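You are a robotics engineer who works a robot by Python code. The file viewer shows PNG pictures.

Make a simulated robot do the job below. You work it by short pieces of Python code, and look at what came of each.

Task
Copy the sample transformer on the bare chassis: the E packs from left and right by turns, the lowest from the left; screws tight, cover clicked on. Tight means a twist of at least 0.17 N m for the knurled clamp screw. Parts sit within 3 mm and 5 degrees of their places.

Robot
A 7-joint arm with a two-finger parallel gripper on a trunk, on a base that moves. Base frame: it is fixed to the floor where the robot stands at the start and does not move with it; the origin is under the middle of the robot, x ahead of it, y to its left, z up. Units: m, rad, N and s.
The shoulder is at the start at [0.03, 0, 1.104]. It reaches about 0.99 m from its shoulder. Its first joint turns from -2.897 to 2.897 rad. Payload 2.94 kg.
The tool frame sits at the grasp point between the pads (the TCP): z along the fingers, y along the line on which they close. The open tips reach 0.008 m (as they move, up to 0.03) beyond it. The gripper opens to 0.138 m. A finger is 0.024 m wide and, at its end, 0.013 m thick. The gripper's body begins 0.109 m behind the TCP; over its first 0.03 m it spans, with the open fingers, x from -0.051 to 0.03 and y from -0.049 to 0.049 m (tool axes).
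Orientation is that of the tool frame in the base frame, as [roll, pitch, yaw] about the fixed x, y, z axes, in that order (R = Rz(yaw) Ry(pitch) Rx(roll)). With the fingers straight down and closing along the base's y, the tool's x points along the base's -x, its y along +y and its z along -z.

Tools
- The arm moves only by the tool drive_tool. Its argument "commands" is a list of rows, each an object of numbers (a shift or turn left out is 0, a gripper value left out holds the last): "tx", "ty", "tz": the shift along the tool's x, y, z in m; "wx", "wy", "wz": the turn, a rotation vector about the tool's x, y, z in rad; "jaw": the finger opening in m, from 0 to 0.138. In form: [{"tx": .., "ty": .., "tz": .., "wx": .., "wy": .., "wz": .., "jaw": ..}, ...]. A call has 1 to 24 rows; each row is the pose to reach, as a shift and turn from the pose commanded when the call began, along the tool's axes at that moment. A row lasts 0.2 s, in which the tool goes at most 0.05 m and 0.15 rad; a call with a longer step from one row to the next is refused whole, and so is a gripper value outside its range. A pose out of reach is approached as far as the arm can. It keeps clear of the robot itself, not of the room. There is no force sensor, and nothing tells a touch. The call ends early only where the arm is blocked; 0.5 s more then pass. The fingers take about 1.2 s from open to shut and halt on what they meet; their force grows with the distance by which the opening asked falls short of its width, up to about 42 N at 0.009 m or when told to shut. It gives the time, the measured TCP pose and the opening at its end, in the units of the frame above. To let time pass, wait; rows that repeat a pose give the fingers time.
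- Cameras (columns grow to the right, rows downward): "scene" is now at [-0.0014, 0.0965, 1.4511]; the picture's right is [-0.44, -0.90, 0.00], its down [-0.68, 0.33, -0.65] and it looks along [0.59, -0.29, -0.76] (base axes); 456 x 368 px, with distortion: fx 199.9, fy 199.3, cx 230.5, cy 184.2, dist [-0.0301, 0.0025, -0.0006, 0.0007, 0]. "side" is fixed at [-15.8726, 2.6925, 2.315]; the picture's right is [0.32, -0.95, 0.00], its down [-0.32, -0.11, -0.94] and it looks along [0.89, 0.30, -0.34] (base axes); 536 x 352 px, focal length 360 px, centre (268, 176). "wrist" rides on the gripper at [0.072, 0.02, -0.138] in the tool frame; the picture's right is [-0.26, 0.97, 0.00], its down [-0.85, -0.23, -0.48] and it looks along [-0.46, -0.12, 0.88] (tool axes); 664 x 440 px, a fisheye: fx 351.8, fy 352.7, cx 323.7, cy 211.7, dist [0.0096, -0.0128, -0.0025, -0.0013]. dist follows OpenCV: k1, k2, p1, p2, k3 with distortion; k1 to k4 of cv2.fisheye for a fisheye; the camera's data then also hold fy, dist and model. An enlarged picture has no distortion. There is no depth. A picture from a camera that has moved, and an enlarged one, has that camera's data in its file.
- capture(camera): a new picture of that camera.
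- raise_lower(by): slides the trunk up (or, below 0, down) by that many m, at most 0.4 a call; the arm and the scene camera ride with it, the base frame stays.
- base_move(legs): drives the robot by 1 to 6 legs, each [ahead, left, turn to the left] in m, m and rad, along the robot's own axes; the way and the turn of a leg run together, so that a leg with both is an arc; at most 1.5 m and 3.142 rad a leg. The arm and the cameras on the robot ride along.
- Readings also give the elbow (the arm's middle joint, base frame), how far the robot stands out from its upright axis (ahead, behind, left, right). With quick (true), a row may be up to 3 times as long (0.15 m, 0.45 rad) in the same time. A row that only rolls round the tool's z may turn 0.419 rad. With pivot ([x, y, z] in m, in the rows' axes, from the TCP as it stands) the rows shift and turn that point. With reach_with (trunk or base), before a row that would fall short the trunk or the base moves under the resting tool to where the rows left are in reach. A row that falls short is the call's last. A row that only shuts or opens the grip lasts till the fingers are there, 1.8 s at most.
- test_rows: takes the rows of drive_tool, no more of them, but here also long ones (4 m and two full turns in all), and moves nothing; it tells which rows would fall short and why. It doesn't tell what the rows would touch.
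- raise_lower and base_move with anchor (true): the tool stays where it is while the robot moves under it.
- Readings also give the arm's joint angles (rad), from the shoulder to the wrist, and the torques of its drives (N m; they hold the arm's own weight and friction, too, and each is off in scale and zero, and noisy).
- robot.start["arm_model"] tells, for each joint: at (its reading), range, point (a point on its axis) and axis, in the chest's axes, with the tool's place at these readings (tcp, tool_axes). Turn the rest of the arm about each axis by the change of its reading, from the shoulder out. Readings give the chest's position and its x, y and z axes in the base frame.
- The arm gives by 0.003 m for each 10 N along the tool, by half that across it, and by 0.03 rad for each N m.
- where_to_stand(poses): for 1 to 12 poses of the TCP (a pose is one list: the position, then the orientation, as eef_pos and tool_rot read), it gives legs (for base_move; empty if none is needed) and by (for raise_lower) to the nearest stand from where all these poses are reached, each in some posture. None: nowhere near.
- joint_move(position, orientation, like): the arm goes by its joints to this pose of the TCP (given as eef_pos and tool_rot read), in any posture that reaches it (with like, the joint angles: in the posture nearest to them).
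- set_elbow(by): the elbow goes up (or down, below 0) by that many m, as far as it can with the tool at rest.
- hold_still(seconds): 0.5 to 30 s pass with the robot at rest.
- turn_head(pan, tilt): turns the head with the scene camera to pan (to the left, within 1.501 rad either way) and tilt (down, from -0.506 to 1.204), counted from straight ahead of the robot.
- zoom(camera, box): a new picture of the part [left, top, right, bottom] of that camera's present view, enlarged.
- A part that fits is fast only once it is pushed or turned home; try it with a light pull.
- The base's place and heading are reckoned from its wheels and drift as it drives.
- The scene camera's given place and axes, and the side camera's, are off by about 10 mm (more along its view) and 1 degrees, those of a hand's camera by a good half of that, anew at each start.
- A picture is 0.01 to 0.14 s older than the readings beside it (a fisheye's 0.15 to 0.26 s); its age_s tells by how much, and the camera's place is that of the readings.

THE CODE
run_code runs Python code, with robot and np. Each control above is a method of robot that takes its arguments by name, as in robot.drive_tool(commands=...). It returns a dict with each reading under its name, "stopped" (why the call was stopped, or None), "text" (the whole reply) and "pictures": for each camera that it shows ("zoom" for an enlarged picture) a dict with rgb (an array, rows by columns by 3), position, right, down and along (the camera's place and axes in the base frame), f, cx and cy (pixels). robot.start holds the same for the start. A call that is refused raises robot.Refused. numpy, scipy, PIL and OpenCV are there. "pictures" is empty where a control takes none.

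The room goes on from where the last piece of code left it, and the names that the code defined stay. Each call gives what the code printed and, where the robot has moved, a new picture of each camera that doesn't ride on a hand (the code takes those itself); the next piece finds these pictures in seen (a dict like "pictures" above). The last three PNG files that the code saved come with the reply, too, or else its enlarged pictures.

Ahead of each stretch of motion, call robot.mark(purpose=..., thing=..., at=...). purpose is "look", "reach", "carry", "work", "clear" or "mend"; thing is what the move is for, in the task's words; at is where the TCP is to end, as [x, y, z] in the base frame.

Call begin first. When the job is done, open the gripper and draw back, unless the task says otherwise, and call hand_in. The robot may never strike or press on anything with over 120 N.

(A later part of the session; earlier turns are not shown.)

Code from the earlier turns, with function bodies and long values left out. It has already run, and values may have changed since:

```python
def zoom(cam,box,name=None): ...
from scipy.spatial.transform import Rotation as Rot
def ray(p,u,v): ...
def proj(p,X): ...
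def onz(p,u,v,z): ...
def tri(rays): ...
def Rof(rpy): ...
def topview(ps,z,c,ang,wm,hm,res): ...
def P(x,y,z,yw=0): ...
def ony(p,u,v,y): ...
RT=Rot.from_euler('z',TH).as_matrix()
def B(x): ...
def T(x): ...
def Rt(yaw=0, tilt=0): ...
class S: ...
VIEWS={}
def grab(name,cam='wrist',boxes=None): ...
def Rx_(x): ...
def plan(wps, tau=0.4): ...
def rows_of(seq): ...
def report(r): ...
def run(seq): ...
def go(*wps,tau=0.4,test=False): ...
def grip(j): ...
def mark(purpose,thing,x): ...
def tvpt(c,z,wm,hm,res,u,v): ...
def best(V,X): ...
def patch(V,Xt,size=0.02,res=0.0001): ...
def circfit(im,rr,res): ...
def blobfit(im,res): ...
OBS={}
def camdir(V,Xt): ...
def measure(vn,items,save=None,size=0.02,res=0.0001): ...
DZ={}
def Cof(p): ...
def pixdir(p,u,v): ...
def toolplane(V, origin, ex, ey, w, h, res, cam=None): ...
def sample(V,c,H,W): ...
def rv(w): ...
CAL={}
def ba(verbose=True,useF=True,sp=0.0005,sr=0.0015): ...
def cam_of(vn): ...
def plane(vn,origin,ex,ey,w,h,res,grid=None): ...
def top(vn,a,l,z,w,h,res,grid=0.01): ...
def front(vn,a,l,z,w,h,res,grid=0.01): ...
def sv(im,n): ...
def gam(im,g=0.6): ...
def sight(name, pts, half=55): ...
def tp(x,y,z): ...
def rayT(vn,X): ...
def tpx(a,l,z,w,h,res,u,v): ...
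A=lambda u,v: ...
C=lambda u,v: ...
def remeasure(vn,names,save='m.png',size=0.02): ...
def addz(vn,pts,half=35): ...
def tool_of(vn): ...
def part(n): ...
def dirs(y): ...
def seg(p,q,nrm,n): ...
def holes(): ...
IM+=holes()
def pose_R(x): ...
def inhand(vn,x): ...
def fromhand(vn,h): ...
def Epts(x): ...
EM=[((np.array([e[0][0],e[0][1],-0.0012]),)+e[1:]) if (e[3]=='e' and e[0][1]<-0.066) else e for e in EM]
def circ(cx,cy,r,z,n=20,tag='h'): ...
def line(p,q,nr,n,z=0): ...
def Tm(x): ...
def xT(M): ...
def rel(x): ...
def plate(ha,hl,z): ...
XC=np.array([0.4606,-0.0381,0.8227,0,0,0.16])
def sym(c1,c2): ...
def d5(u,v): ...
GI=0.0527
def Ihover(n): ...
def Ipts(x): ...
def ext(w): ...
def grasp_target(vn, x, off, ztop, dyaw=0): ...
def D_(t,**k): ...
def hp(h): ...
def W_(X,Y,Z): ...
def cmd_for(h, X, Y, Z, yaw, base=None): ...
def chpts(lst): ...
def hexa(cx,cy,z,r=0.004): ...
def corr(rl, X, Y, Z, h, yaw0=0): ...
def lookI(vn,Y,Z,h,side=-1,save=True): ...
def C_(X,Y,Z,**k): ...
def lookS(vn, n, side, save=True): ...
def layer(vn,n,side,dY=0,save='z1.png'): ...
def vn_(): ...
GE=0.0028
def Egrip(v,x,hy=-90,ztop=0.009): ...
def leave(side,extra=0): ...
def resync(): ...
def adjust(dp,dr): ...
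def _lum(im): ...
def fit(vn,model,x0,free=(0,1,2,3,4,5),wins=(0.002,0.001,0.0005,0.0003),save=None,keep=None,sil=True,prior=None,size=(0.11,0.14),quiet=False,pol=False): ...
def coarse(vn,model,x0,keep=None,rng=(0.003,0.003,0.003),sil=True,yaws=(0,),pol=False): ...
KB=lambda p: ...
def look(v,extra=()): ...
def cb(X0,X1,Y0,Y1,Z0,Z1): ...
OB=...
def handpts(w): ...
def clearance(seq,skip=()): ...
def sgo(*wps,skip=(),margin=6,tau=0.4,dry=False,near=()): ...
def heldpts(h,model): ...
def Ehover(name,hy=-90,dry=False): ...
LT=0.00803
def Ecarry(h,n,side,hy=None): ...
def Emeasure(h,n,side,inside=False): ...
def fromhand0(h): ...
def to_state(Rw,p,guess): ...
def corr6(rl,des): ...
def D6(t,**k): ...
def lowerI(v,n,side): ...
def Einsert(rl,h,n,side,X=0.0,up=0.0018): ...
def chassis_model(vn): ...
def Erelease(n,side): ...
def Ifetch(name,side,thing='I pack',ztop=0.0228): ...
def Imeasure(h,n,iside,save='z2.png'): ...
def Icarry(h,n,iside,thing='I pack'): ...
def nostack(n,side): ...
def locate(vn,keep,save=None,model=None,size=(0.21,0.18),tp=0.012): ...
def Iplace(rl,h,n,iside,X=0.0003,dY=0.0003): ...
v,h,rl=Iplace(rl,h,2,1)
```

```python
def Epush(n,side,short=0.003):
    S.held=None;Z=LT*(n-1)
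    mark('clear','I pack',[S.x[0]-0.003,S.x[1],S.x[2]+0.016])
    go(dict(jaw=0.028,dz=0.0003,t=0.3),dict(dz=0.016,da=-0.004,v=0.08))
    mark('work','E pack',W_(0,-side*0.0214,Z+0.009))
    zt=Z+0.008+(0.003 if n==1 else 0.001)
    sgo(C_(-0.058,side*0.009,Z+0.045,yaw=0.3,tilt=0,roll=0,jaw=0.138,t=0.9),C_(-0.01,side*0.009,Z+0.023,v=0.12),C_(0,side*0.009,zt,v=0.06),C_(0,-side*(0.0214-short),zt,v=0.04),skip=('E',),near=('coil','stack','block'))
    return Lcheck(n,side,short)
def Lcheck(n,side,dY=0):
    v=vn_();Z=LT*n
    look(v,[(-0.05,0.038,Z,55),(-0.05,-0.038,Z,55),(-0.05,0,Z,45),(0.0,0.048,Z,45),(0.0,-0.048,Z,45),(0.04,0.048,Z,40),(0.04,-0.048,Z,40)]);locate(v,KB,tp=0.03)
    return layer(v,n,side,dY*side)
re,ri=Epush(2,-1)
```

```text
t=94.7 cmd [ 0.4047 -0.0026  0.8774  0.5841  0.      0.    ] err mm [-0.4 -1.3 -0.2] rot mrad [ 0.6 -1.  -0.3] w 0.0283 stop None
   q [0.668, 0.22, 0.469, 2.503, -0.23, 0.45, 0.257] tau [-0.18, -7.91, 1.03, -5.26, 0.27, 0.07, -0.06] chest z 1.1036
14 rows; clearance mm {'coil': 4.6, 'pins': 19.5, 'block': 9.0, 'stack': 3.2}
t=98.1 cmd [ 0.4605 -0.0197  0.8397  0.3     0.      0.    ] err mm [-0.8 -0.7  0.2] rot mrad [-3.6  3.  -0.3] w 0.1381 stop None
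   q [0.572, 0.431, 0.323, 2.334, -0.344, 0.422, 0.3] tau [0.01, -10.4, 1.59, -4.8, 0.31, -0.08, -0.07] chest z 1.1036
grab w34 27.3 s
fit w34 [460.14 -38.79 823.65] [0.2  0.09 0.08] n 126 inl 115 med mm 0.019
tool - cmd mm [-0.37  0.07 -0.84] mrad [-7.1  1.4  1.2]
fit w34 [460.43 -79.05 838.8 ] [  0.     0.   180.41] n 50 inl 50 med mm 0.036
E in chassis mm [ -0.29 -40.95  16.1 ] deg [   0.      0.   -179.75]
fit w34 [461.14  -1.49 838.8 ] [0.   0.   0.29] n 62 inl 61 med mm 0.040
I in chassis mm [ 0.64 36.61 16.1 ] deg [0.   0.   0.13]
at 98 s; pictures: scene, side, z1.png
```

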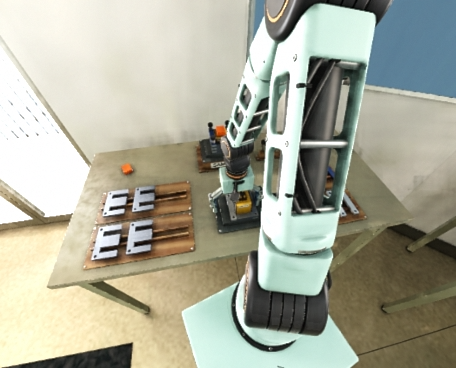

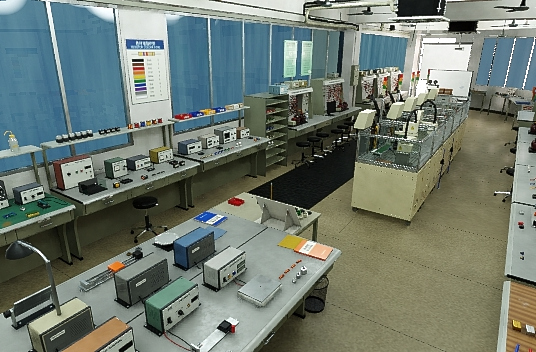

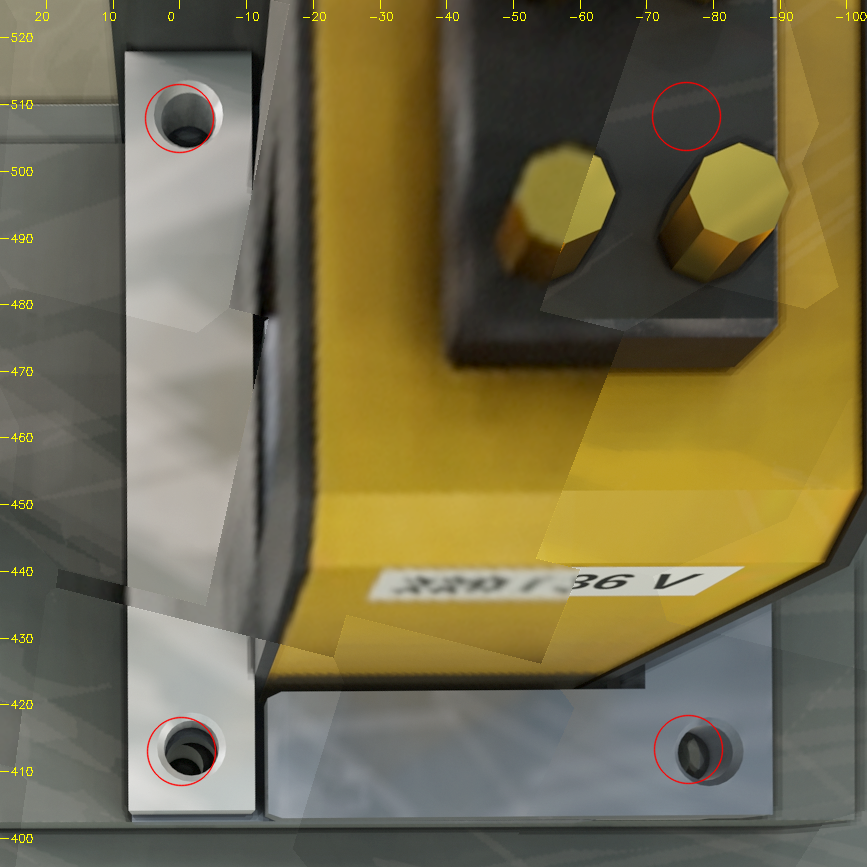

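```python
go(dict(dl=0.0006,dz=-0.0035,v=0.015),dict(dl=0.0026,v=0.012))
re,ri=Lcheck(2,-1)
```

```text
t=99.1 cmd [ 0.4605 -0.0165  0.8362  0.3     0.      0.    ] err mm [ 0.6 -1.7  0.4] rot mrad [-4.6  5.   0.7] w 0.1381 stop None
   q [0.553, 0.44, 0.312, 2.335, -0.353, 0.412, 0.318] tau [-1.76, -10.23, 2.01, -4.17, 0.54, -0.27, -0.02] chest z 1.1036
grab w35 28.1 s
fit w35 [460.99 -38.61 822.94] [0.25 0.26 0.16] n 131 inl 122 med mm 0.043
tool - cmd mm [ 0.14 -1.15  0.04] mrad [-9.   0.4  0.7]
fit w35 [460.5  -77.18 838.8 ] [  0.     0.   180.35] n 52 inl 51 med mm 0.031
E in chassis mm [ -0.21 -39.08  16.1 ] deg [   0.      0.   -179.81]
fit w35 [461.07  -1.33 838.8 ] [0.   0.   0.37] n 63 inl 62 med mm 0.006
I in chassis mm [ 0.57 36.77 16.1 ] deg [0.   0.   0.21]
at 99 s; pictures: scene, side, z1.png
```

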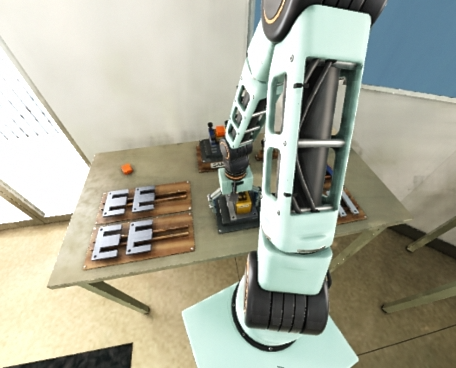

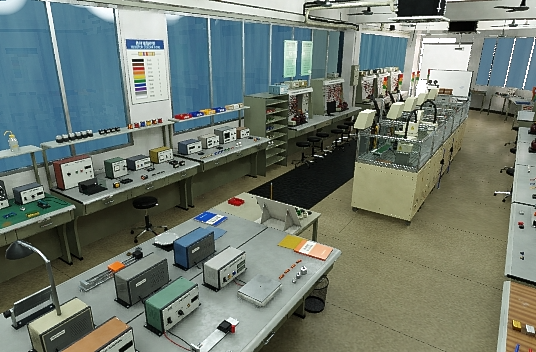

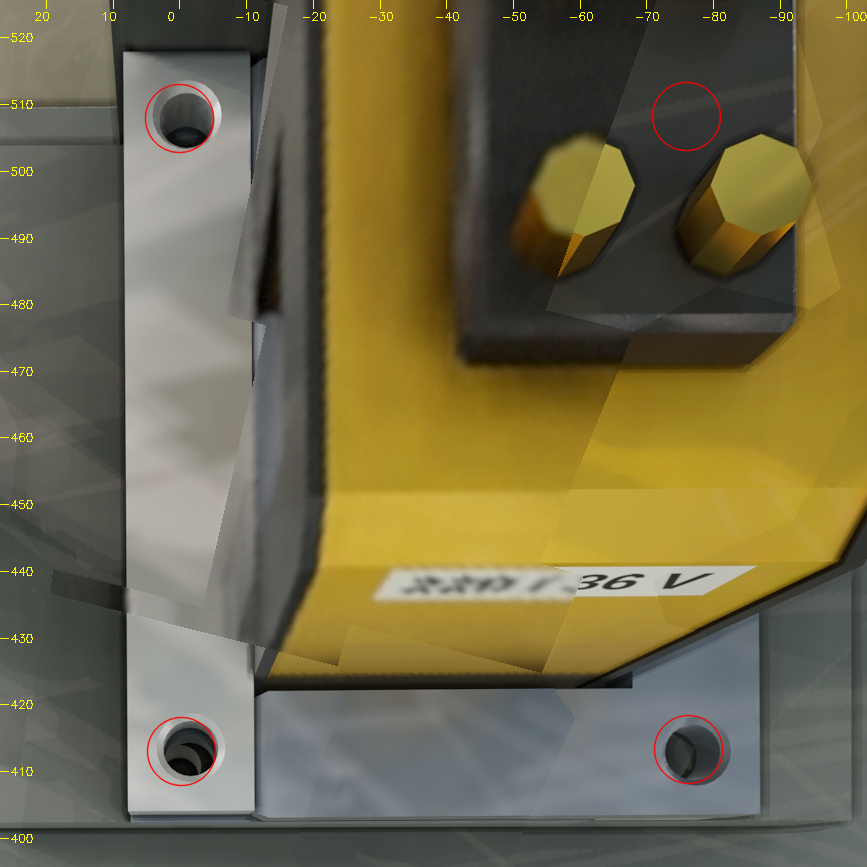

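```python
def leave(n,side,extra=0,z=0.935):
    OB.pop('E',None);OB['stack']=cb(-0.057,0.057,-0.0475,0.0475,0,LT*n)
    if extra: go(dict(dl=-side*extra,v=0.008))
    mark('clear','E pack',[S.x[0],S.x[1],z])
    sgo(dict(dl=side*0.012,dz=0.006,v=0.05),dict(z=z,v=0.2),skip=('stack','block'))
leave(2,-1,0.0013)
Ehover('E2',dry=True)
v,x=Ehover('E2')
h=Egrip(v,x)
v,h,rl=Ecarry(h,3,1)
lowerI(v,3,1)
```

```text
t=99.8 cmd [ 0.4605 -0.0152  0.8362  0.3     0.      0.    ] err mm [ 0.4 -1.4 -0.9] rot mrad [-4.6  5.   0.7] w 0.1381 stop None
   q [0.552, 0.438, 0.314, 2.335, -0.351, 0.412, 0.319] tau [-1.93, -10.29, 2.93, -4.35, 0.66, -0.22, -0.02] chest z 1.1036
6 rows; clearance mm {'coil': 18.2}
t=101.5 cmd [ 0.4605 -0.0272  0.935   0.3     0.      0.    ] err mm [-0.5  1.5 -1.2] rot mrad [-3.6  3.   1.7] w 0.1381 stop None
   q [0.714, 0.182, 0.447, 2.29, -0.129, 0.695, 0.086] tau [-0.44, -8.1, 0.32, -6.89, 0.08, 0.05, 0.02] chest z 1.1036
15 rows; clearance mm {'pins': 22.9, 'Etray': 22.6}
15 rows: every row is in reach
15 rows; clearance mm {'pins': 22.9, 'Etray': 22.6}
t=104.7 cmd [  0.4095   0.3475   0.858  -89.6728   0.       0.    ] err mm [ 0.9 -0.5 -0.4] rot mrad [1.  3.6 0. ] w 0.128 stop None
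   q [-0.382, 0.597, 0.302, 1.913, -0.265, 0.674, 2.677] tau [-0.42, -15.13, 0.98, -6.19, 0.09, -0.12, -0.01] chest z 1.1032
grab w36 14.5 s
fit w36 [409.28 345.23 817.79] [0.   0.   0.15] n 100 inl 94 med mm 0.051
target [  0.4084   0.3485   0.8272 -89.8492   0.       0.    ] shift mm [ -1.1   1.  -30.8] -0.18
t=106.2 cmd [  0.4084   0.3485   0.8272 -89.8492   0.       0.    ] err mm [0.9 0.5 1.1] rot mrad [ 1.   2.6 -4.9] w 0.128 stop None
   q [-0.414, 0.66, 0.269, 1.915, -0.283, 0.606, 2.704] tau [-0.31, -14.74, 1.43, -5.64, 0.1, -0.11, -0.01] chest z 1.1032
t=107.3 cmd [  0.4084   0.3485   0.8272 -89.8492   0.       0.    ] err mm [1.3 0.6 1.2] rot mrad [ 1.   2.6 -4.9] w 0.114 stop None
   q [-0.412, 0.66, 0.269, 1.915, -0.283, 0.606, 2.7] tau [-1.04, -15.44, 1.17, -5.86, 0.09, 0.11, 0.03] chest z 1.1032
grab w37 15.3 s
fit w37 [409.82 343.82 823.91] [0.55 0.35 0.4 ] n 83 inl 83 med mm 0.045
in hand mm [-5.36  0.15  4.48] [-179.51   -0.2    89.47]
11 rows; clearance mm {'fence': 8.1, 'block': 18.8, 'stack': 7.6, 'table': 10.5}
t=110.0 cmd [  0.4599   0.0888   0.8548 -89.84     0.       0.    ] err mm [0.5 1.1 0. ] rot mrad [-0.   4.6 -5.1] w 0.114 stop None
   q [0.236, 0.408, 0.295, 2.279, -0.244, 0.485, 2.093] tau [-0.3, -13.12, 0.41, -6.49, -0.02, 0.06, -0.02] chest z 1.1035
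grab w38 23.8 s
fit w38 [460.37  84.64 850.37] [-0.15 -0.04  0.73] n 96 inl 96 med mm 0.020
in hand mm [-5.27 -0.01  4.43] [179.85   0.3   89.14]
fit w38 [460.2  -39.08 822.8 ] [-0.    0.1  -0.05] n 62 inl 56 med mm 0.042
tool - cmd mm [ 0.4   2.13 -0.06] mrad [ 0.1  2.9 -1.4]
in chassis mm [  0.01 123.73  27.58] deg [-0.14 -0.14  0.78]
fit w38 [460.96   0.25 839.05] [0.   0.   0.13] n 93 inl 92 med mm 0.033
lower I in chassis mm [ 0.47 38.35 16.35] deg [ 0.    0.   -0.03]
at 110 s; pictures: scene, side, z1.png, z2.png, z3.png
```

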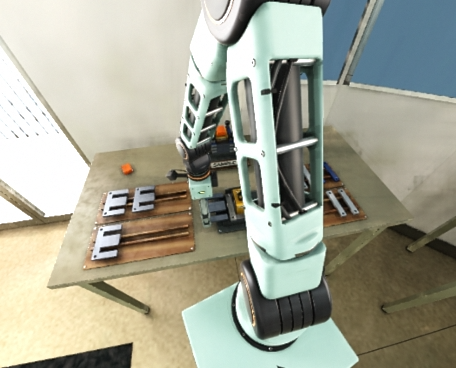

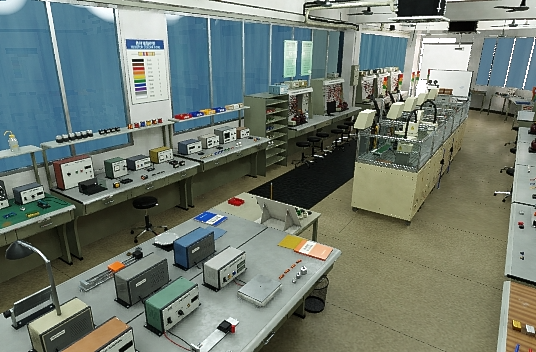

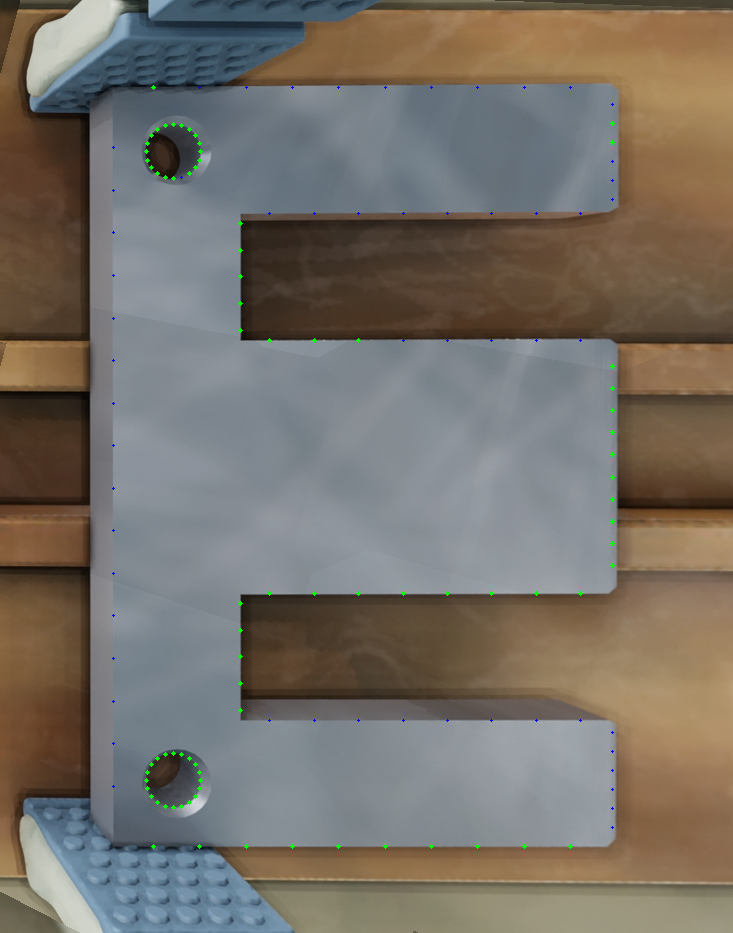

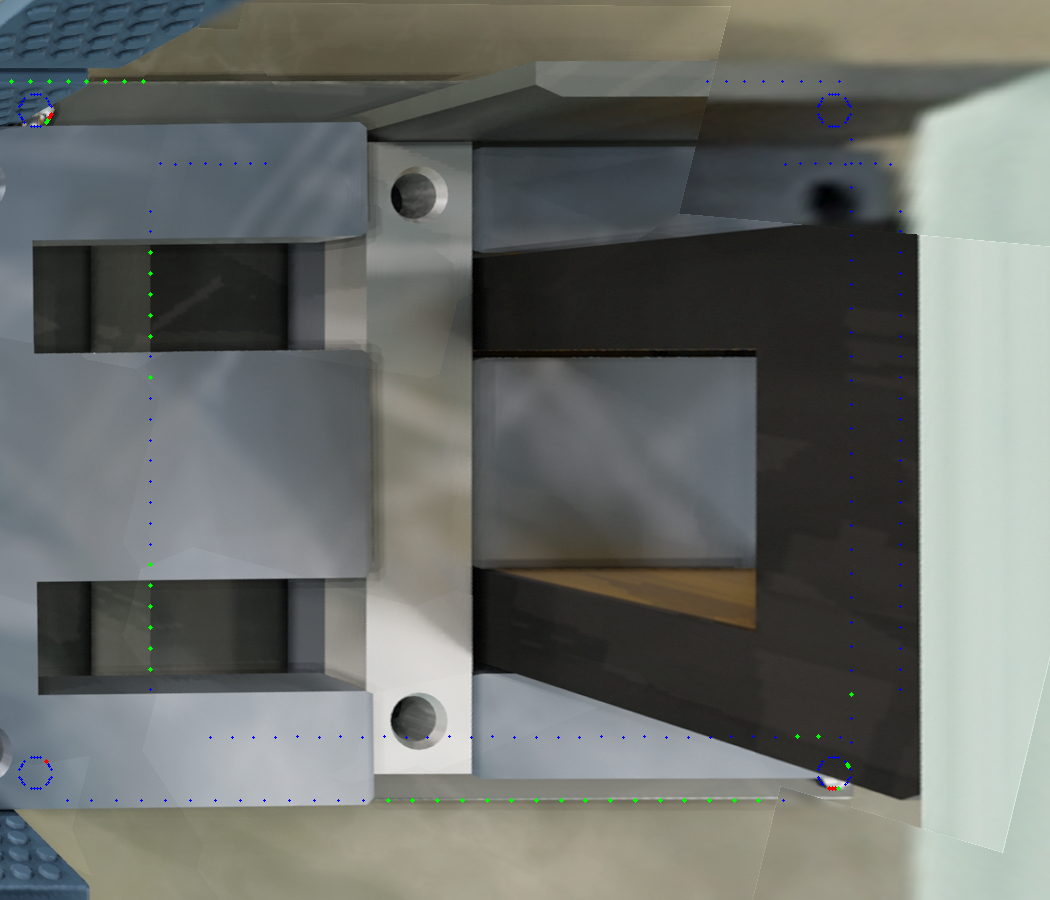

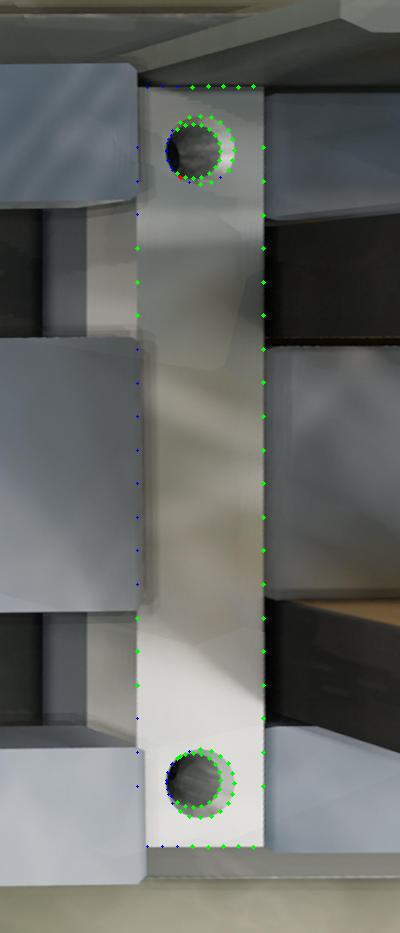

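```python
import functools
_fit,_coarse=fit,coarse
def fit(*a,**k): k.setdefault('pol',True);return _fit(*a,**k)
def coarse(*a,**k): k.setdefault('pol',True);return _coarse(*a,**k)
x0=np.r_[part('E2')[0][:2],0.8228,0,0,0.3];fit('w36',EM,coarse('w36',EM,x0,yaws=(-0.5,0,0.5)),free=(0,1,2,5),wins=(0.0008,0.0005,0.0003))
x=fit(v,EM,fromhand(v,h),prior=[.002]*3+[1,1,1],save='z1.png');h=inhand(v,x);hp(h);rl=rel(x)
v,h,rl=Einsert(rl,h,3,1)
```

```text
fit w36 [409.27 345.22 817.77] [0.   0.   0.15] n 100 inl 94 med mm 0.051
fit w38 [460.27  85.61 850.25] [-0.16 -0.11  0.93] n 91 inl 90 med mm 0.020
in hand mm [-5.28 -0.01  4.46] [179.84   0.28  89.15]
in chassis mm [  0.02 123.71  27.55] deg [-0.16 -0.11  0.77]
[  0.46     0.077    0.8531 -90.6134  -0.1553   0.1155] [  0.4601   0.0265   0.8515 -90.6134  -0.1553   0.1155]
t=112.0 cmd [  0.4601   0.0265   0.8515 -90.6134  -0.1553   0.1155] err mm [ 0.7 -1.   0.6] rot mrad [-1.7  3.6 -2.6] w 0.114 stop None
   q [0.389, 0.393, 0.267, 2.325, -0.232, 0.452, 1.918] tau [-1.28, -11.99, 0.52, -4.99, -0.03, -0.28, -0.02] chest z 1.1035
grab w39 28.3 s
fit w39 [460.73  20.34 847.74] [-0.29 -0.07  0.1 ] n 62 inl 62 med mm 0.011
in hand mm [-5.25  0.    4.35] [179.64   0.39  89.14]
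fit w39 [460.7  -40.1  824.61] [0.   0.1  0.02] n 89 inl 80 med mm 0.011
tool - cmd mm [ 0.42  1.04 -1.33] mrad [-1.7  1.9 -0.2]
in chassis mm [ 0.02 60.44 23.13] deg [-0.3  -0.17  0.07]
at 112 s; pictures: scene, side, z1.png, z2.png
```

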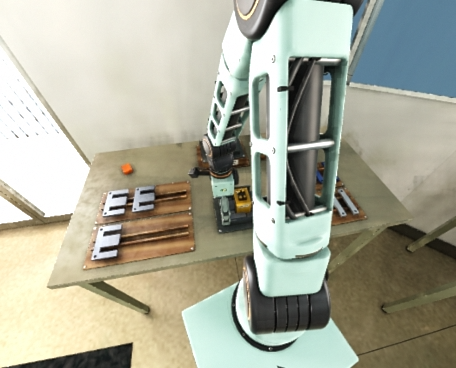

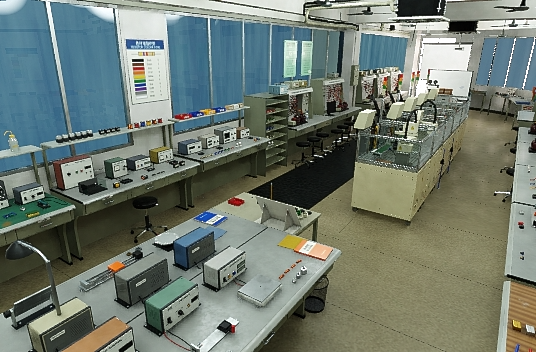

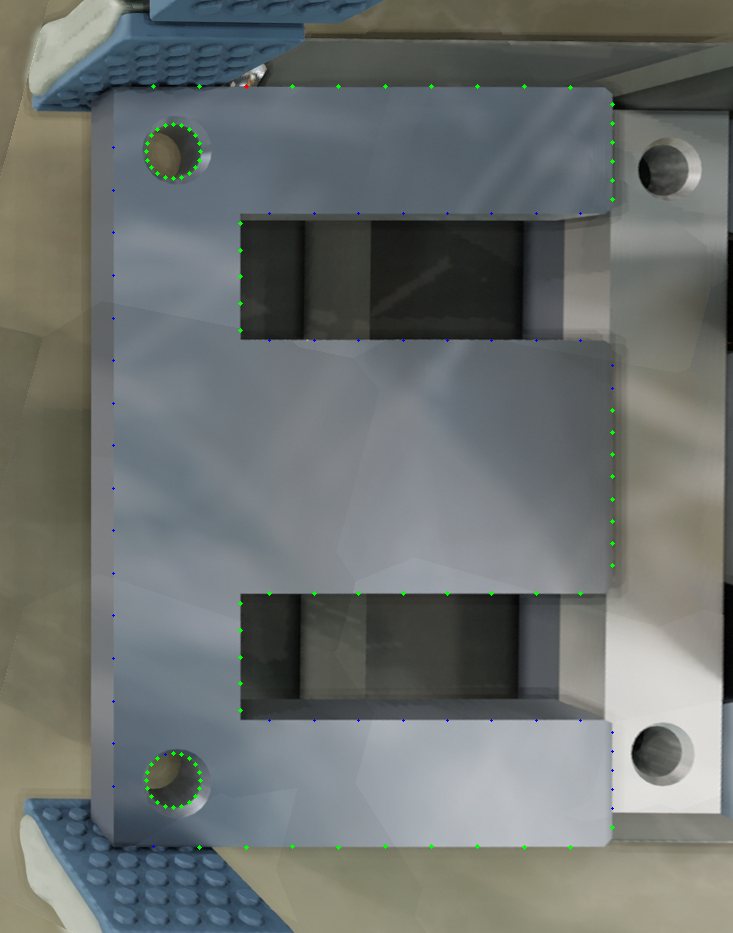

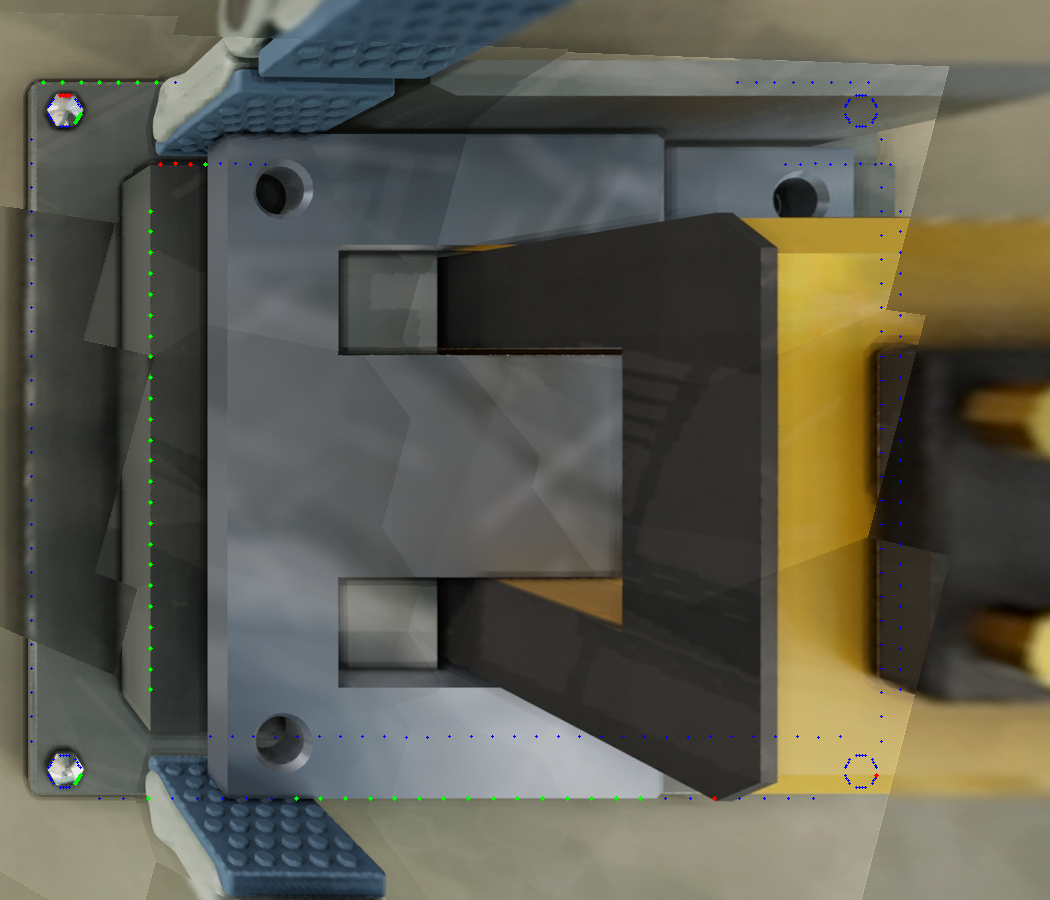

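```python
def settle():
    r=robot.hold_still(seconds=0.5);S.last=r
def Ifetch(name,thing='I pack',ztop=0.0228):
    g,y,xi=Ihover(name);mark('reach',thing,[g[0],g[1],0.845])
    w=[]
    if S.x[1]>-0.09:
        f=(-0.13-S.x[1])/(g[1]-S.x[1]);w=[dict(a=S.x[0]+f*(g[0]-S.x[0]),l=-0.13,z=0.95,yaw=S.x[3]+f*(y-S.x[3]),jaw=0.028)]
    sgo(*w,dict(a=g[0]+0.0005,l=g[1],z=0.895,yaw=y+0.1,jaw=0.028),dict(z=0.862,v=0.12),dict(z=0.8223+ztop,v=0.06),skip=('Itray',))
    r=grip(0.0)
    v=vn_();sight(v,Ipts(xi));x=coarse(v,IM,xi,yaws=(-0.4,0,0.4));x=fit(v,IM,x,free=(0,1,2,5),wins=(0.0008,0.0005,0.0003),save='z1.png',size=(0.06,0.14))
    h=inhand(v,x);hp(h);assert 0.0205<h[1][2]<0.025 and 0.0185<r['gripper_width']<0.02;return h
def Icarry(h,n,iside,thing='I pack'):
    S.held=heldpts(h,IM);t=cmd_for(h,-0.004,iside*0.044,LT*n+0.005,0.16)
    mark('carry',thing,cmd_for(h,0,iside*0.038,LT*n,0.16))
    if iside<0: sgo(dict(dz=0.02,v=0.1),D_(t,l=t[1]-0.045,z=max(t[2]+0.012,0.87),v=0.2),D_(t,v=0.1),skip=('Itray',),near=('fence','stack','coil','block'))
    else: sgo(dict(dz=0.02,v=0.1),D_(t,a=t[0]-0.004,l=-0.13,z=0.948),D_(t,a=t[0]-0.004,l=t[1]+0.012,z=0.948),D_(t,l=t[1]+0.01,z=t[2]+0.012,v=0.16),D_(t,v=0.06),skip=('Itray',),near=('fence','stack','coil','block'))
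    settle();return Imeasure(h,n,iside)
Erelease(3,1);nostack(3,1)
h=Ifetch('I3')
v,h,rl=Icarry(h,3,-1)
```

```text
6 rows; clearance mm {'fence': 3.9}
t=113.9 cmd [  0.4601   0.0305   0.935  -90.6134   0.       0.    ] err mm [-0.9 -1.  -1.4] rot mrad [ 1.1  5.6 -2.6] w 0.126 stop None
   q [0.445, 0.176, 0.33, 2.281, -0.087, 0.7, 1.798] tau [-0.91, -9.7, -0.04, -7.18, 0.23, 0.05, -0.06] chest z 1.1035
16 rows; clearance mm {'pins': 12.3, 'table': 17.2}
t=117.5 cmd [ 0.3595 -0.3933  0.8451  0.2483  0.      0.    ] err mm [-1.6  0.4  0.1] rot mrad [-5.6  2.  -1.4] w 0.0283 stop None
   q [1.395, 0.578, 0.148, 1.979, -0.148, 0.593, -0.883] tau [-0.32, -13.89, 0.28, -5.78, 0.01, -0.11, -0.05] chest z 1.1048
t=118.2 cmd [ 0.3595 -0.3933  0.8451  0.2483  0.      0.    ] err mm [-1.7  0.2 -0. ] rot mrad [-5.6  2.  -1.4] w 0.0191 stop None
   q [1.395, 0.578, 0.147, 1.979, -0.148, 0.593, -0.883] tau [-0.68, -14.3, 0.76, -5.96, 0.2, 0.09, -0.09] chest z 1.1048
grab w40 9.3 s
fit w40 [ 410.96 -393.49  822.69] [ 0.    0.   -0.23] n 65 inl 64 med mm 0.034
in hand mm [-53.15  -0.46  22.31] [-179.68    0.11 -179.6 ]
13 rows; clearance mm {'coil': 6.1, 'pins': 21.1, 'fence': 4.3, 'block': 20.9, 'stack': 5.0, 'table': 16.1, 'E': 16.2}
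t=121.2 cmd [ 0.4036 -0.0818  0.8741  0.16    0.      0.    ] err mm [-1.   0.2  0.5] rot mrad [-5.6  4.   0.2] w 0.0191 stop None
   q [0.771, 0.229, 0.291, 2.484, -0.161, 0.447, -0.079] tau [-0.06, -8.61, 0.76, -5.28, 0.26, -0.06, -0.05] chest z 1.1043
grab w41 21.8 s
fit w41 [455.18 -82.15 852.61] [ 0.02  0.47 -0.26] n 66 inl 66 med mm 0.005
in hand mm [-52.86  -0.34  21.78] [-179.65   -0.24 -179.57]
fit w41 [460.75 -38.91 823.67] [-0.    0.28  0.24] n 59 inl 57 med mm 0.023
tool - cmd mm [-1.63  0.85 -0.75] mrad [-5.6 -0.9 -1.2]
in chassis mm [ -5.9  -43.22  28.91] deg [ 0.03  0.19 -0.5 ]
at 122 s; pictures: scene, side, z1.png, z2.png
```

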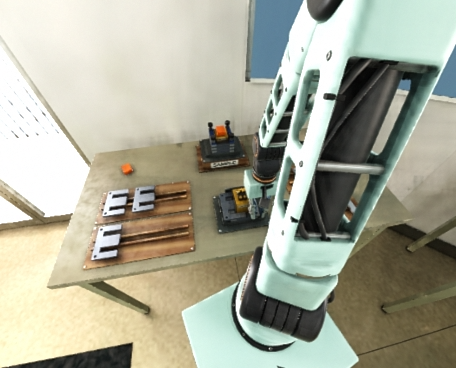

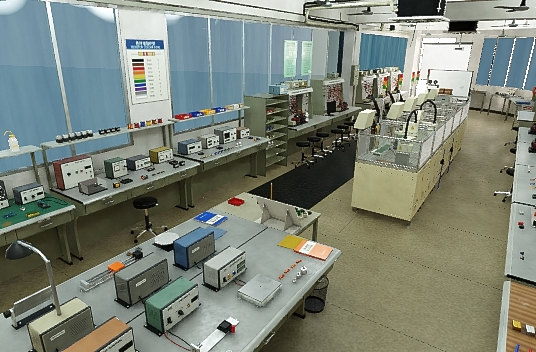

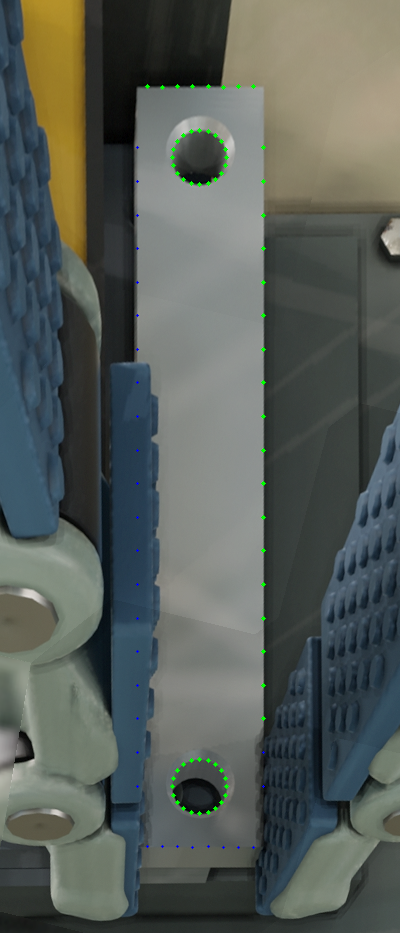

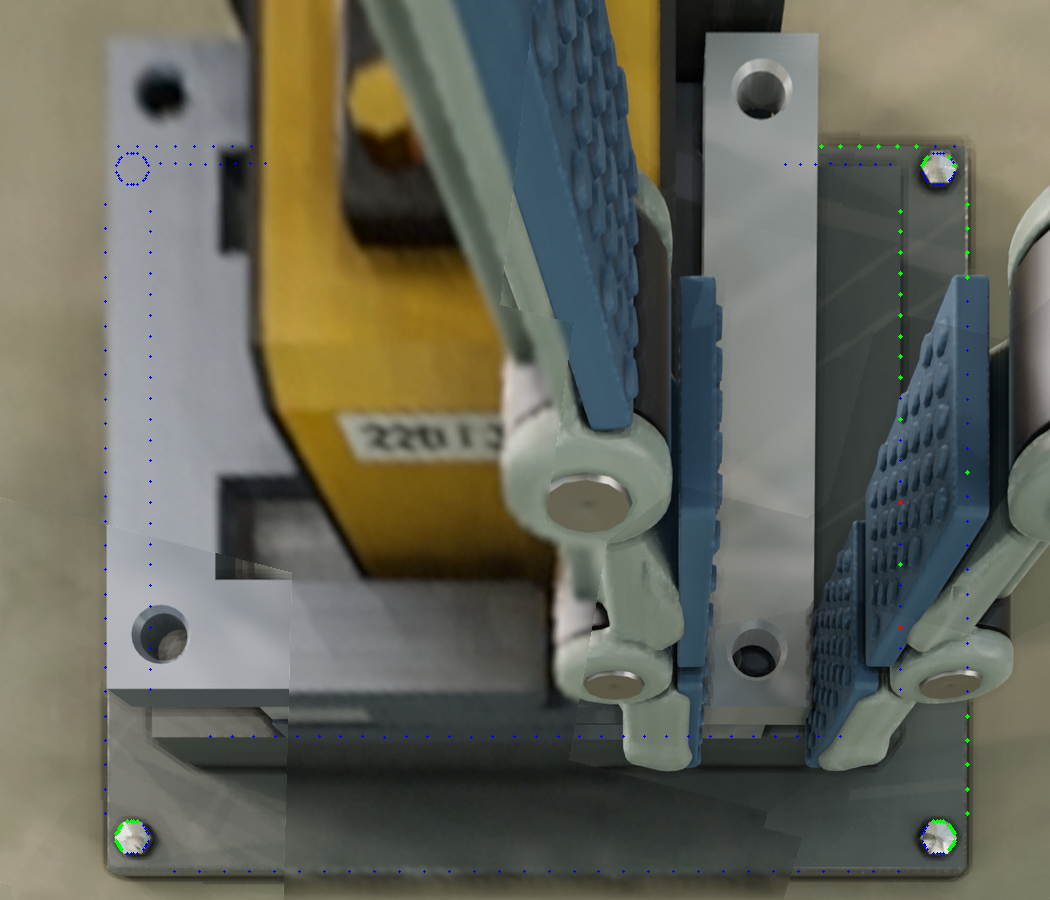

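```python
def Epush(n,side):
    S.held=None;Z=LT*(n-1)
    mark('clear','I pack',[S.x[0]-0.003,S.x[1],S.x[2]+0.016])
    go(dict(jaw=0.028,dz=0.0003,t=0.3),dict(dz=0.016,da=-0.005,v=0.08))
    mark('work','E pack',W_(0,-side*0.0214,Z+0.009))
    zt=Z+0.008+0.0015
    sgo(C_(-0.058,side*0.009,Z+0.045,yaw=0.25,tilt=0,roll=0,jaw=0.138,t=0.9),C_(-0.01,side*0.009,Z+0.023,v=0.12),C_(0,side*0.009,zt,v=0.06),C_(0,-side*0.0185,zt,v=0.045),C_(0,-side*0.0214,zt,v=0.01),skip=('E',),near=('coil','stack','block'))
    settle();return Lcheck(n,side)
def Iok(rl,n,iside): return abs(rl[0]-0.0002)<0.0008 and abs(rl[1]-iside*0.038)<0.0015 and abs(rl[2]-LT*n)<0.0016 and abs(rl[5])<0.6
v,h,rl=Iplace(rl,h,3,-1)
if Iok(rl,3,-1): re,ri=Epush(3,1)
```

```text
t=122.8 cmd [ 0.4098 -0.0773  0.87    0.6619  0.      0.    ] err mm [-1.3  0.5 -0.6] rot mrad [-4.7  7.  -4.6] w 0.0191 stop None
   q [0.745, 0.253, 0.288, 2.468, -0.176, 0.443, -0.051] tau [-0.8, -8.91, 0.11, -5.87, 0.04, -0.52, -0.05] chest z 1.1043
grab w42 23.2 s
fit w42 [461.18 -76.88 847.32] [ 0.02  0.6  -0.02] n 66 inl 66 med mm 0.002
in hand mm [-52.84  -0.32  21.71] [-179.71   -0.2  -179.58]
fit w42 [461.11 -38.14 822.71] [-0.    0.24  0.05] n 66 inl 66 med mm 0.044
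tool - cmd mm [-1.89  0.44 -0.81] mrad [-4.6  2.8 -2.6]
in chassis mm [ -0.06 -38.74  24.61] deg [ 0.02  0.35 -0.07]
t=124.5 cmd [ 0.4048 -0.0773  0.8863  0.6619  0.      0.    ] err mm [-1.1 -0.2 -0.7] rot mrad [-4.7  7.  -2.6] w 0.0283 stop None
   q [0.77, 0.194, 0.307, 2.473, -0.133, 0.492, -0.094] tau [-0.67, -8.05, 0.29, -5.73, 0.17, 0.1, 0.01] chest z 1.1043
15 rows; clearance mm {'coil': 7.0, 'pins': 20.1, 'block': 17.6, 'stack': 1.5}
t=127.7 cmd [ 0.4607 -0.0595  0.8483  0.25    0.      0.    ] err mm [-0.8 -1.  -1.2] rot mrad [ 4.6  2.  -6.4] w 0.1379 stop None
   q [0.668, 0.407, 0.293, 2.325, -0.264, 0.445, 0.11] tau [0.51, -10.48, 0.48, -4.96, -0.04, 0.02, 0.04] chest z 1.1043
grab w43 29.9 s
fit w43 [460.59 -39.06 822.34] [ 0.02 -0.03  0.1 ] n 133 inl 127 med mm 0.009
tool - cmd mm [-0.72 -0.03 -0.99] mrad [ 2.2  2.5 -5.3]
fit w43 [460.15  -0.13 846.85] [0.   0.   0.03] n 62 inl 62 med mm 0.011
E in chassis mm [-0.34 37.97 24.15] deg [ 0.    0.   -0.13]
fit w43 [461.32 -76.08 846.85] [0.   0.   0.17] n 60 inl 60 med mm 0.041
I in chassis mm [  0.61 -37.99  24.15] deg [0.   0.   0.01]
at 128 s; pictures: scene, side, z2.png, z1.png
```

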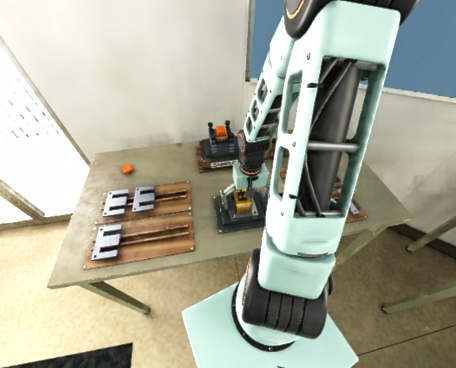

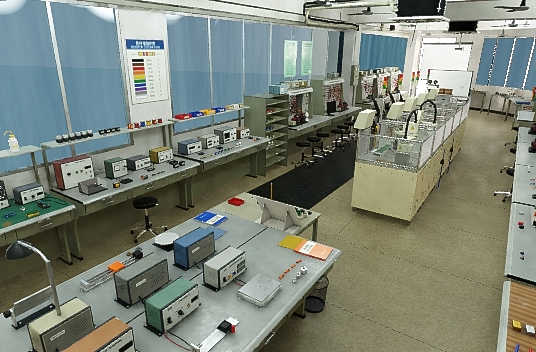

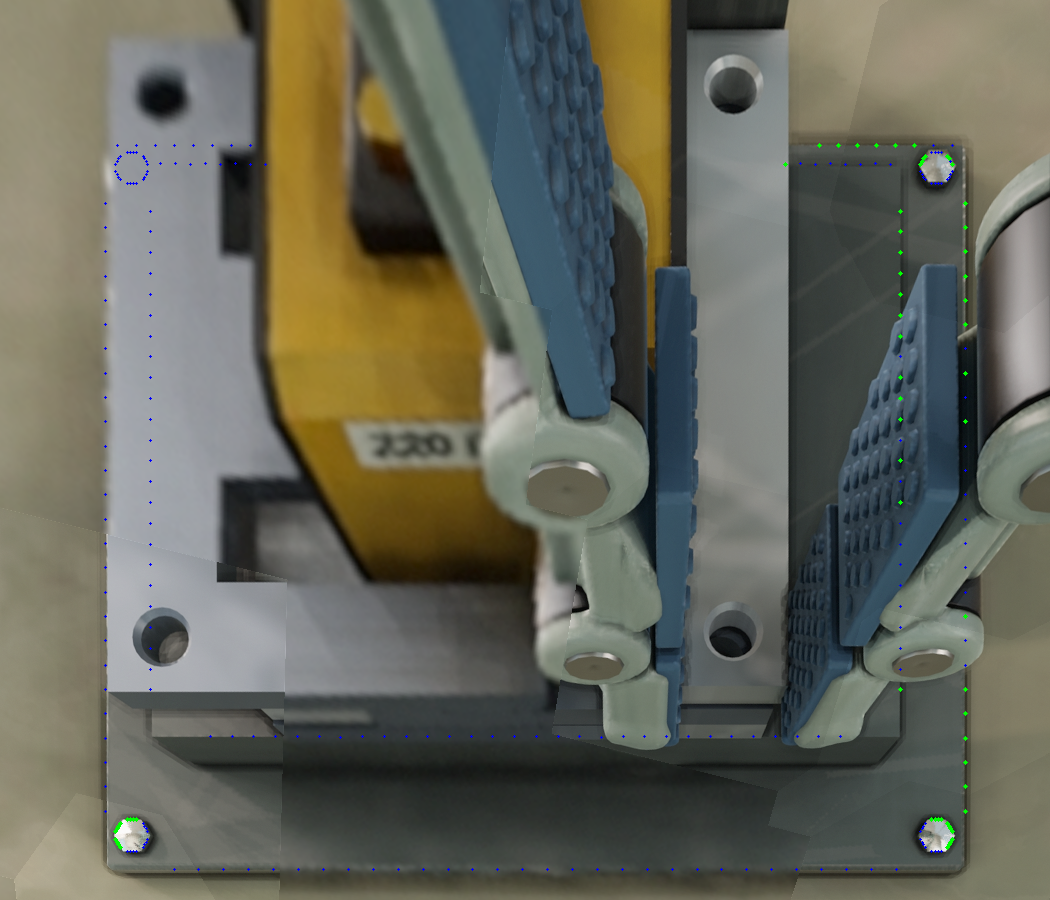

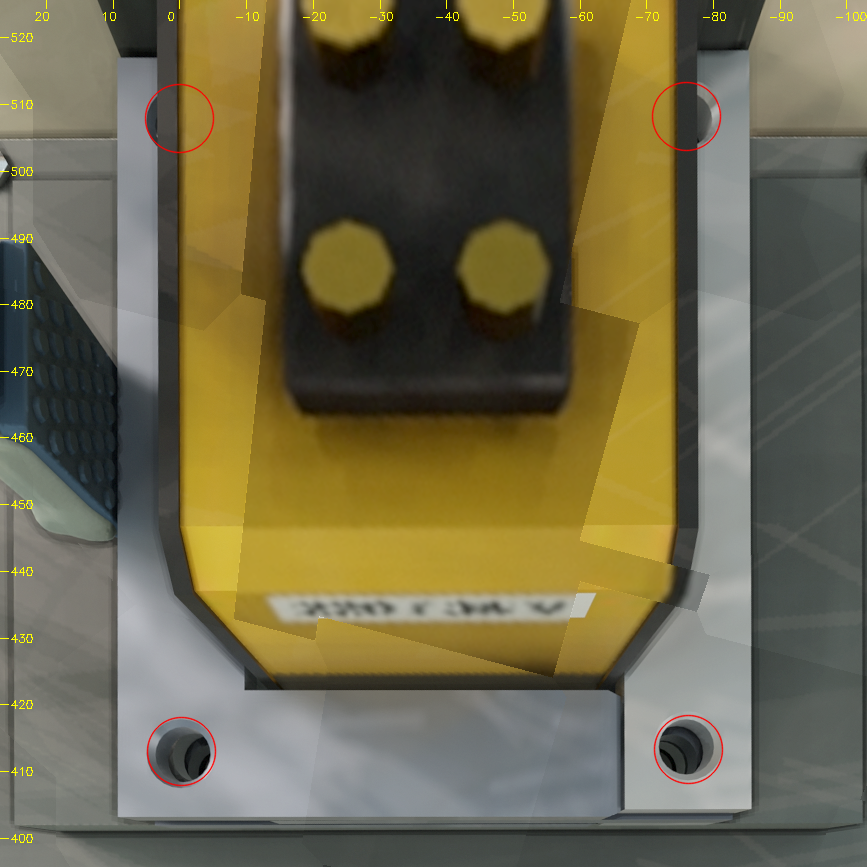

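```python
for nme in ('E3n','E3f','E6n','E6f'):
    R,o=cam_of('s1');d=R@OBS[('s1',nme)];z=0.8217+DZ.get(('s1',nme),0);CAL['P'][nme]=o+d*(z-o[2])/d[2]
print(part('E3'),part('E5'),part('E6'))
def Efetch(name,hy=-90,dry=False,ztop=0.009):
    m,y=part(name);ea,el=dirs(y);g=m+GE*el
    if not dry: mark('reach','E pack',[g[0],g[1],0.832])
    f=np.clip((0.11-S.x[1])/(g[1]-S.x[1]),0,1)
    sgo(dict(a=S.x[0]+f*(g[0]-S.x[0]),l=0.11,z=0.935,yaw=S.x[3]+f*(y+hy-S.x[3]),jaw=0.128),dict(a=g[0],l=g[1]-0.003,z=0.88,yaw=y+hy),dict(l=g[1],z=0.85,v=0.12),dict(z=0.8228+ztop,v=0.06),dry=dry,skip=('Etray',))
    if dry: return
    r=grip(0.0);x=np.r_[m[:2],0.8228,0,0,y]
    v=vn_();sight(v,Epts(x));x=coarse(v,EM,x,yaws=(-0.5,0,0.5));x=fit(v,EM,x,wins=(0.0008,0.0005,0.0003),save='z1.png',prior=[.002]*3+[.1,.1,1]);h=inhand(v,x);hp(h)
    assert 0.113<r['gripper_width']<0.115;return h
def Ecarry(h,n,side,hy=None):
    hy=-90*side if hy is None else hy
    S.held=heldpts(h,EM);Z=LT*n+0.003
    t=cmd_for(h,0,side*0.1215,Z,0.16+hy);y0=S.x[3]
    mark('carry','E pack',cmd_for(h,0,side*0.0615,LT*n,0.16+hy))
    if side>0:
        sgo(dict(dz=0.022,v=0.1),D_(t,l=t[1]+0.025,z=max(t[2]+0.006,0.862),v=0.2),D_(t,v=0.08),skip=('Etray',),near=('block','stack','fence'))
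    else:
        sgo(dict(dz=0.022,v=0.1),dict(a=S.x[0]*0.5+0.5*t[0],l=0.17,z=0.92,yaw=y0+(t[3]-y0)*0.2),skip=('Etray',))
        sgo(dict(a=t[0]+0.01,l=0.07,z=0.94,yaw=y0+(t[3]-y0)*0.36),dict(a=t[0],l=t[1]-0.003,z=0.935,yaw=y0+(t[3]-y0)*0.87),D_(t,l=t[1]-0.008,z=0.90),D_(t,v=0.1),near=('block','stack','fence'))
    settle();v,h,rl=Emeasure(h,n,side);lo=lowerI(v,n,side);return v,h,rl,lo
def leave(n,side,extra=0,z=0.935):
    OB.pop('E',None);OB['stack']=cb(-0.057,0.057,-0.0475,0.0475,0,LT*n)
    if extra: go(dict(dl=-side*extra,v=0.008))
    mark('clear','E pack',[S.x[0],S.x[1],z])
    sgo(dict(dl=side*0.010,dz=0.008,v=0.07),dict(z=z,v=0.2),skip=('stack','block'))
leave(3,1)
Efetch('E5',dry=True)
h=Efetch('E5')
v,h,rl,lo=Ecarry(h,4,-1)
```

```text
(array([0.4097, 0.4501, 0.8227]), np.float64(0.3415049462412642)) (array([0.5695, 0.3452, 0.8224]), np.float64(0.2319339866294432)) (array([0.5701, 0.4509, 0.8227]), np.float64(0.29445521646479067))
5 rows; clearance mm {'coil': 19.8}
t=129.7 cmd [ 0.4607 -0.0495  0.935   0.25    0.      0.    ] err mm [ 0.4 -0.2 -0.4] rot mrad [-0.6  4.  -5.4] w 0.1379 stop None
   q [0.723, 0.178, 0.38, 2.279, -0.101, 0.703, -0.003] tau [-0.1, -9.26, 0.23, -6.33, 0.19, 0.08, -0.04] chest z 1.1043
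16 rows; clearance mm {'pins': 22.9, 'table': 20.4}
16 rows: every row is in reach
16 rows; clearance mm {'pins': 22.9, 'table': 20.4}
t=133.4 cmd [  0.5695   0.348    0.8318 -89.7681   0.       0.    ] err mm [ 1.5 -1.  -0.7] rot mrad [-2.   2.6 -6.3] w 0.128 stop None
   q [-0.319, 0.871, 0.14, 1.44, -0.145, 0.845, 2.344] tau [-0.46, -18.81, 0.64, -7.82, 0.12, -0.16, -0.08] chest z 1.1047
t=134.5 cmd [  0.5695   0.348    0.8318 -89.7681   0.       0.    ] err mm [ 1.4 -0.8 -0.6] rot mrad [-2.   6.6 -7.3] w 0.114 stop None
   q [-0.316, 0.873, 0.141, 1.435, -0.141, 0.85, 2.34] tau [-0.87, -19.41, 0.62, -6.71, 0.08, 0.04, 0.02] chest z 1.1047
grab w44 16.2 s
fit w44 [570.91 343.54 822.87] [ 0.04 -0.13 -0.35] n 99 inl 99 med mm 0.028
in hand mm [-3.66 -0.    8.34] [-179.84    0.5    90.17]
8 rows; clearance mm {'table': 15.0}
t=136.6 cmd [  0.5152   0.17     0.92   -53.7825   0.       0.    ] err mm [ 1.7 -1.4 -1.8] rot mrad [-4.1  3.9 -3.4] w 0.114 stop None
   q [0.105, 0.424, 0.325, 1.981, -0.19, 0.771, 1.541] tau [-0.36, -14.17, 0.83, -8.31, -0.02, 0.12, 0.05] chest z 1.1046
22 rows; clearance mm {'pins': 18.6, 'fence': 7.4, 'stack': 7.9}
t=141.4 cmd [ 0.4609 -0.1633  0.8662 90.16    0.      0.    ] err mm [ 0.5 -0.8 -2. ] rot mrad [-4.   1.6 -5.5] w 0.114 stop None
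   q [1.082, 0.429, 0.461, 2.234, -0.374, 0.548, -1.637] tau [0.11, -12.62, 1.91, -6.06, 0.27, -0.1, -0.02] chest z 1.1049
grab w45 31.6 s
fit w45 [ 461.56 -160.34  856.07] [  0.42  -0.7  179.73] n 96 inl 96 med mm 0.034
in hand mm [-3.63 -0.07  8.31] [-179.81    0.61   90.12]
fit w45 [461.83 -39.54 822.43] [-0.    0.1   0.17] n 67 inl 63 med mm 0.044
tool - cmd mm [-0.76  0.76 -1.5 ] mrad [-4.  -0.2 -5.6]
in chassis mm [  -0.67 -120.8    33.64] deg [  0.42  -0.6  179.56]
fit w45 [461.08 -75.74 846.11] [0.   0.   0.15] n 92 inl 91 med mm 0.036
lower I in chassis mm [  0.37 -37.64  23.41] deg [ 0.    0.   -0.01]
at 142 s; pictures: scene, side, z1.png, z2.png, z3.png
```

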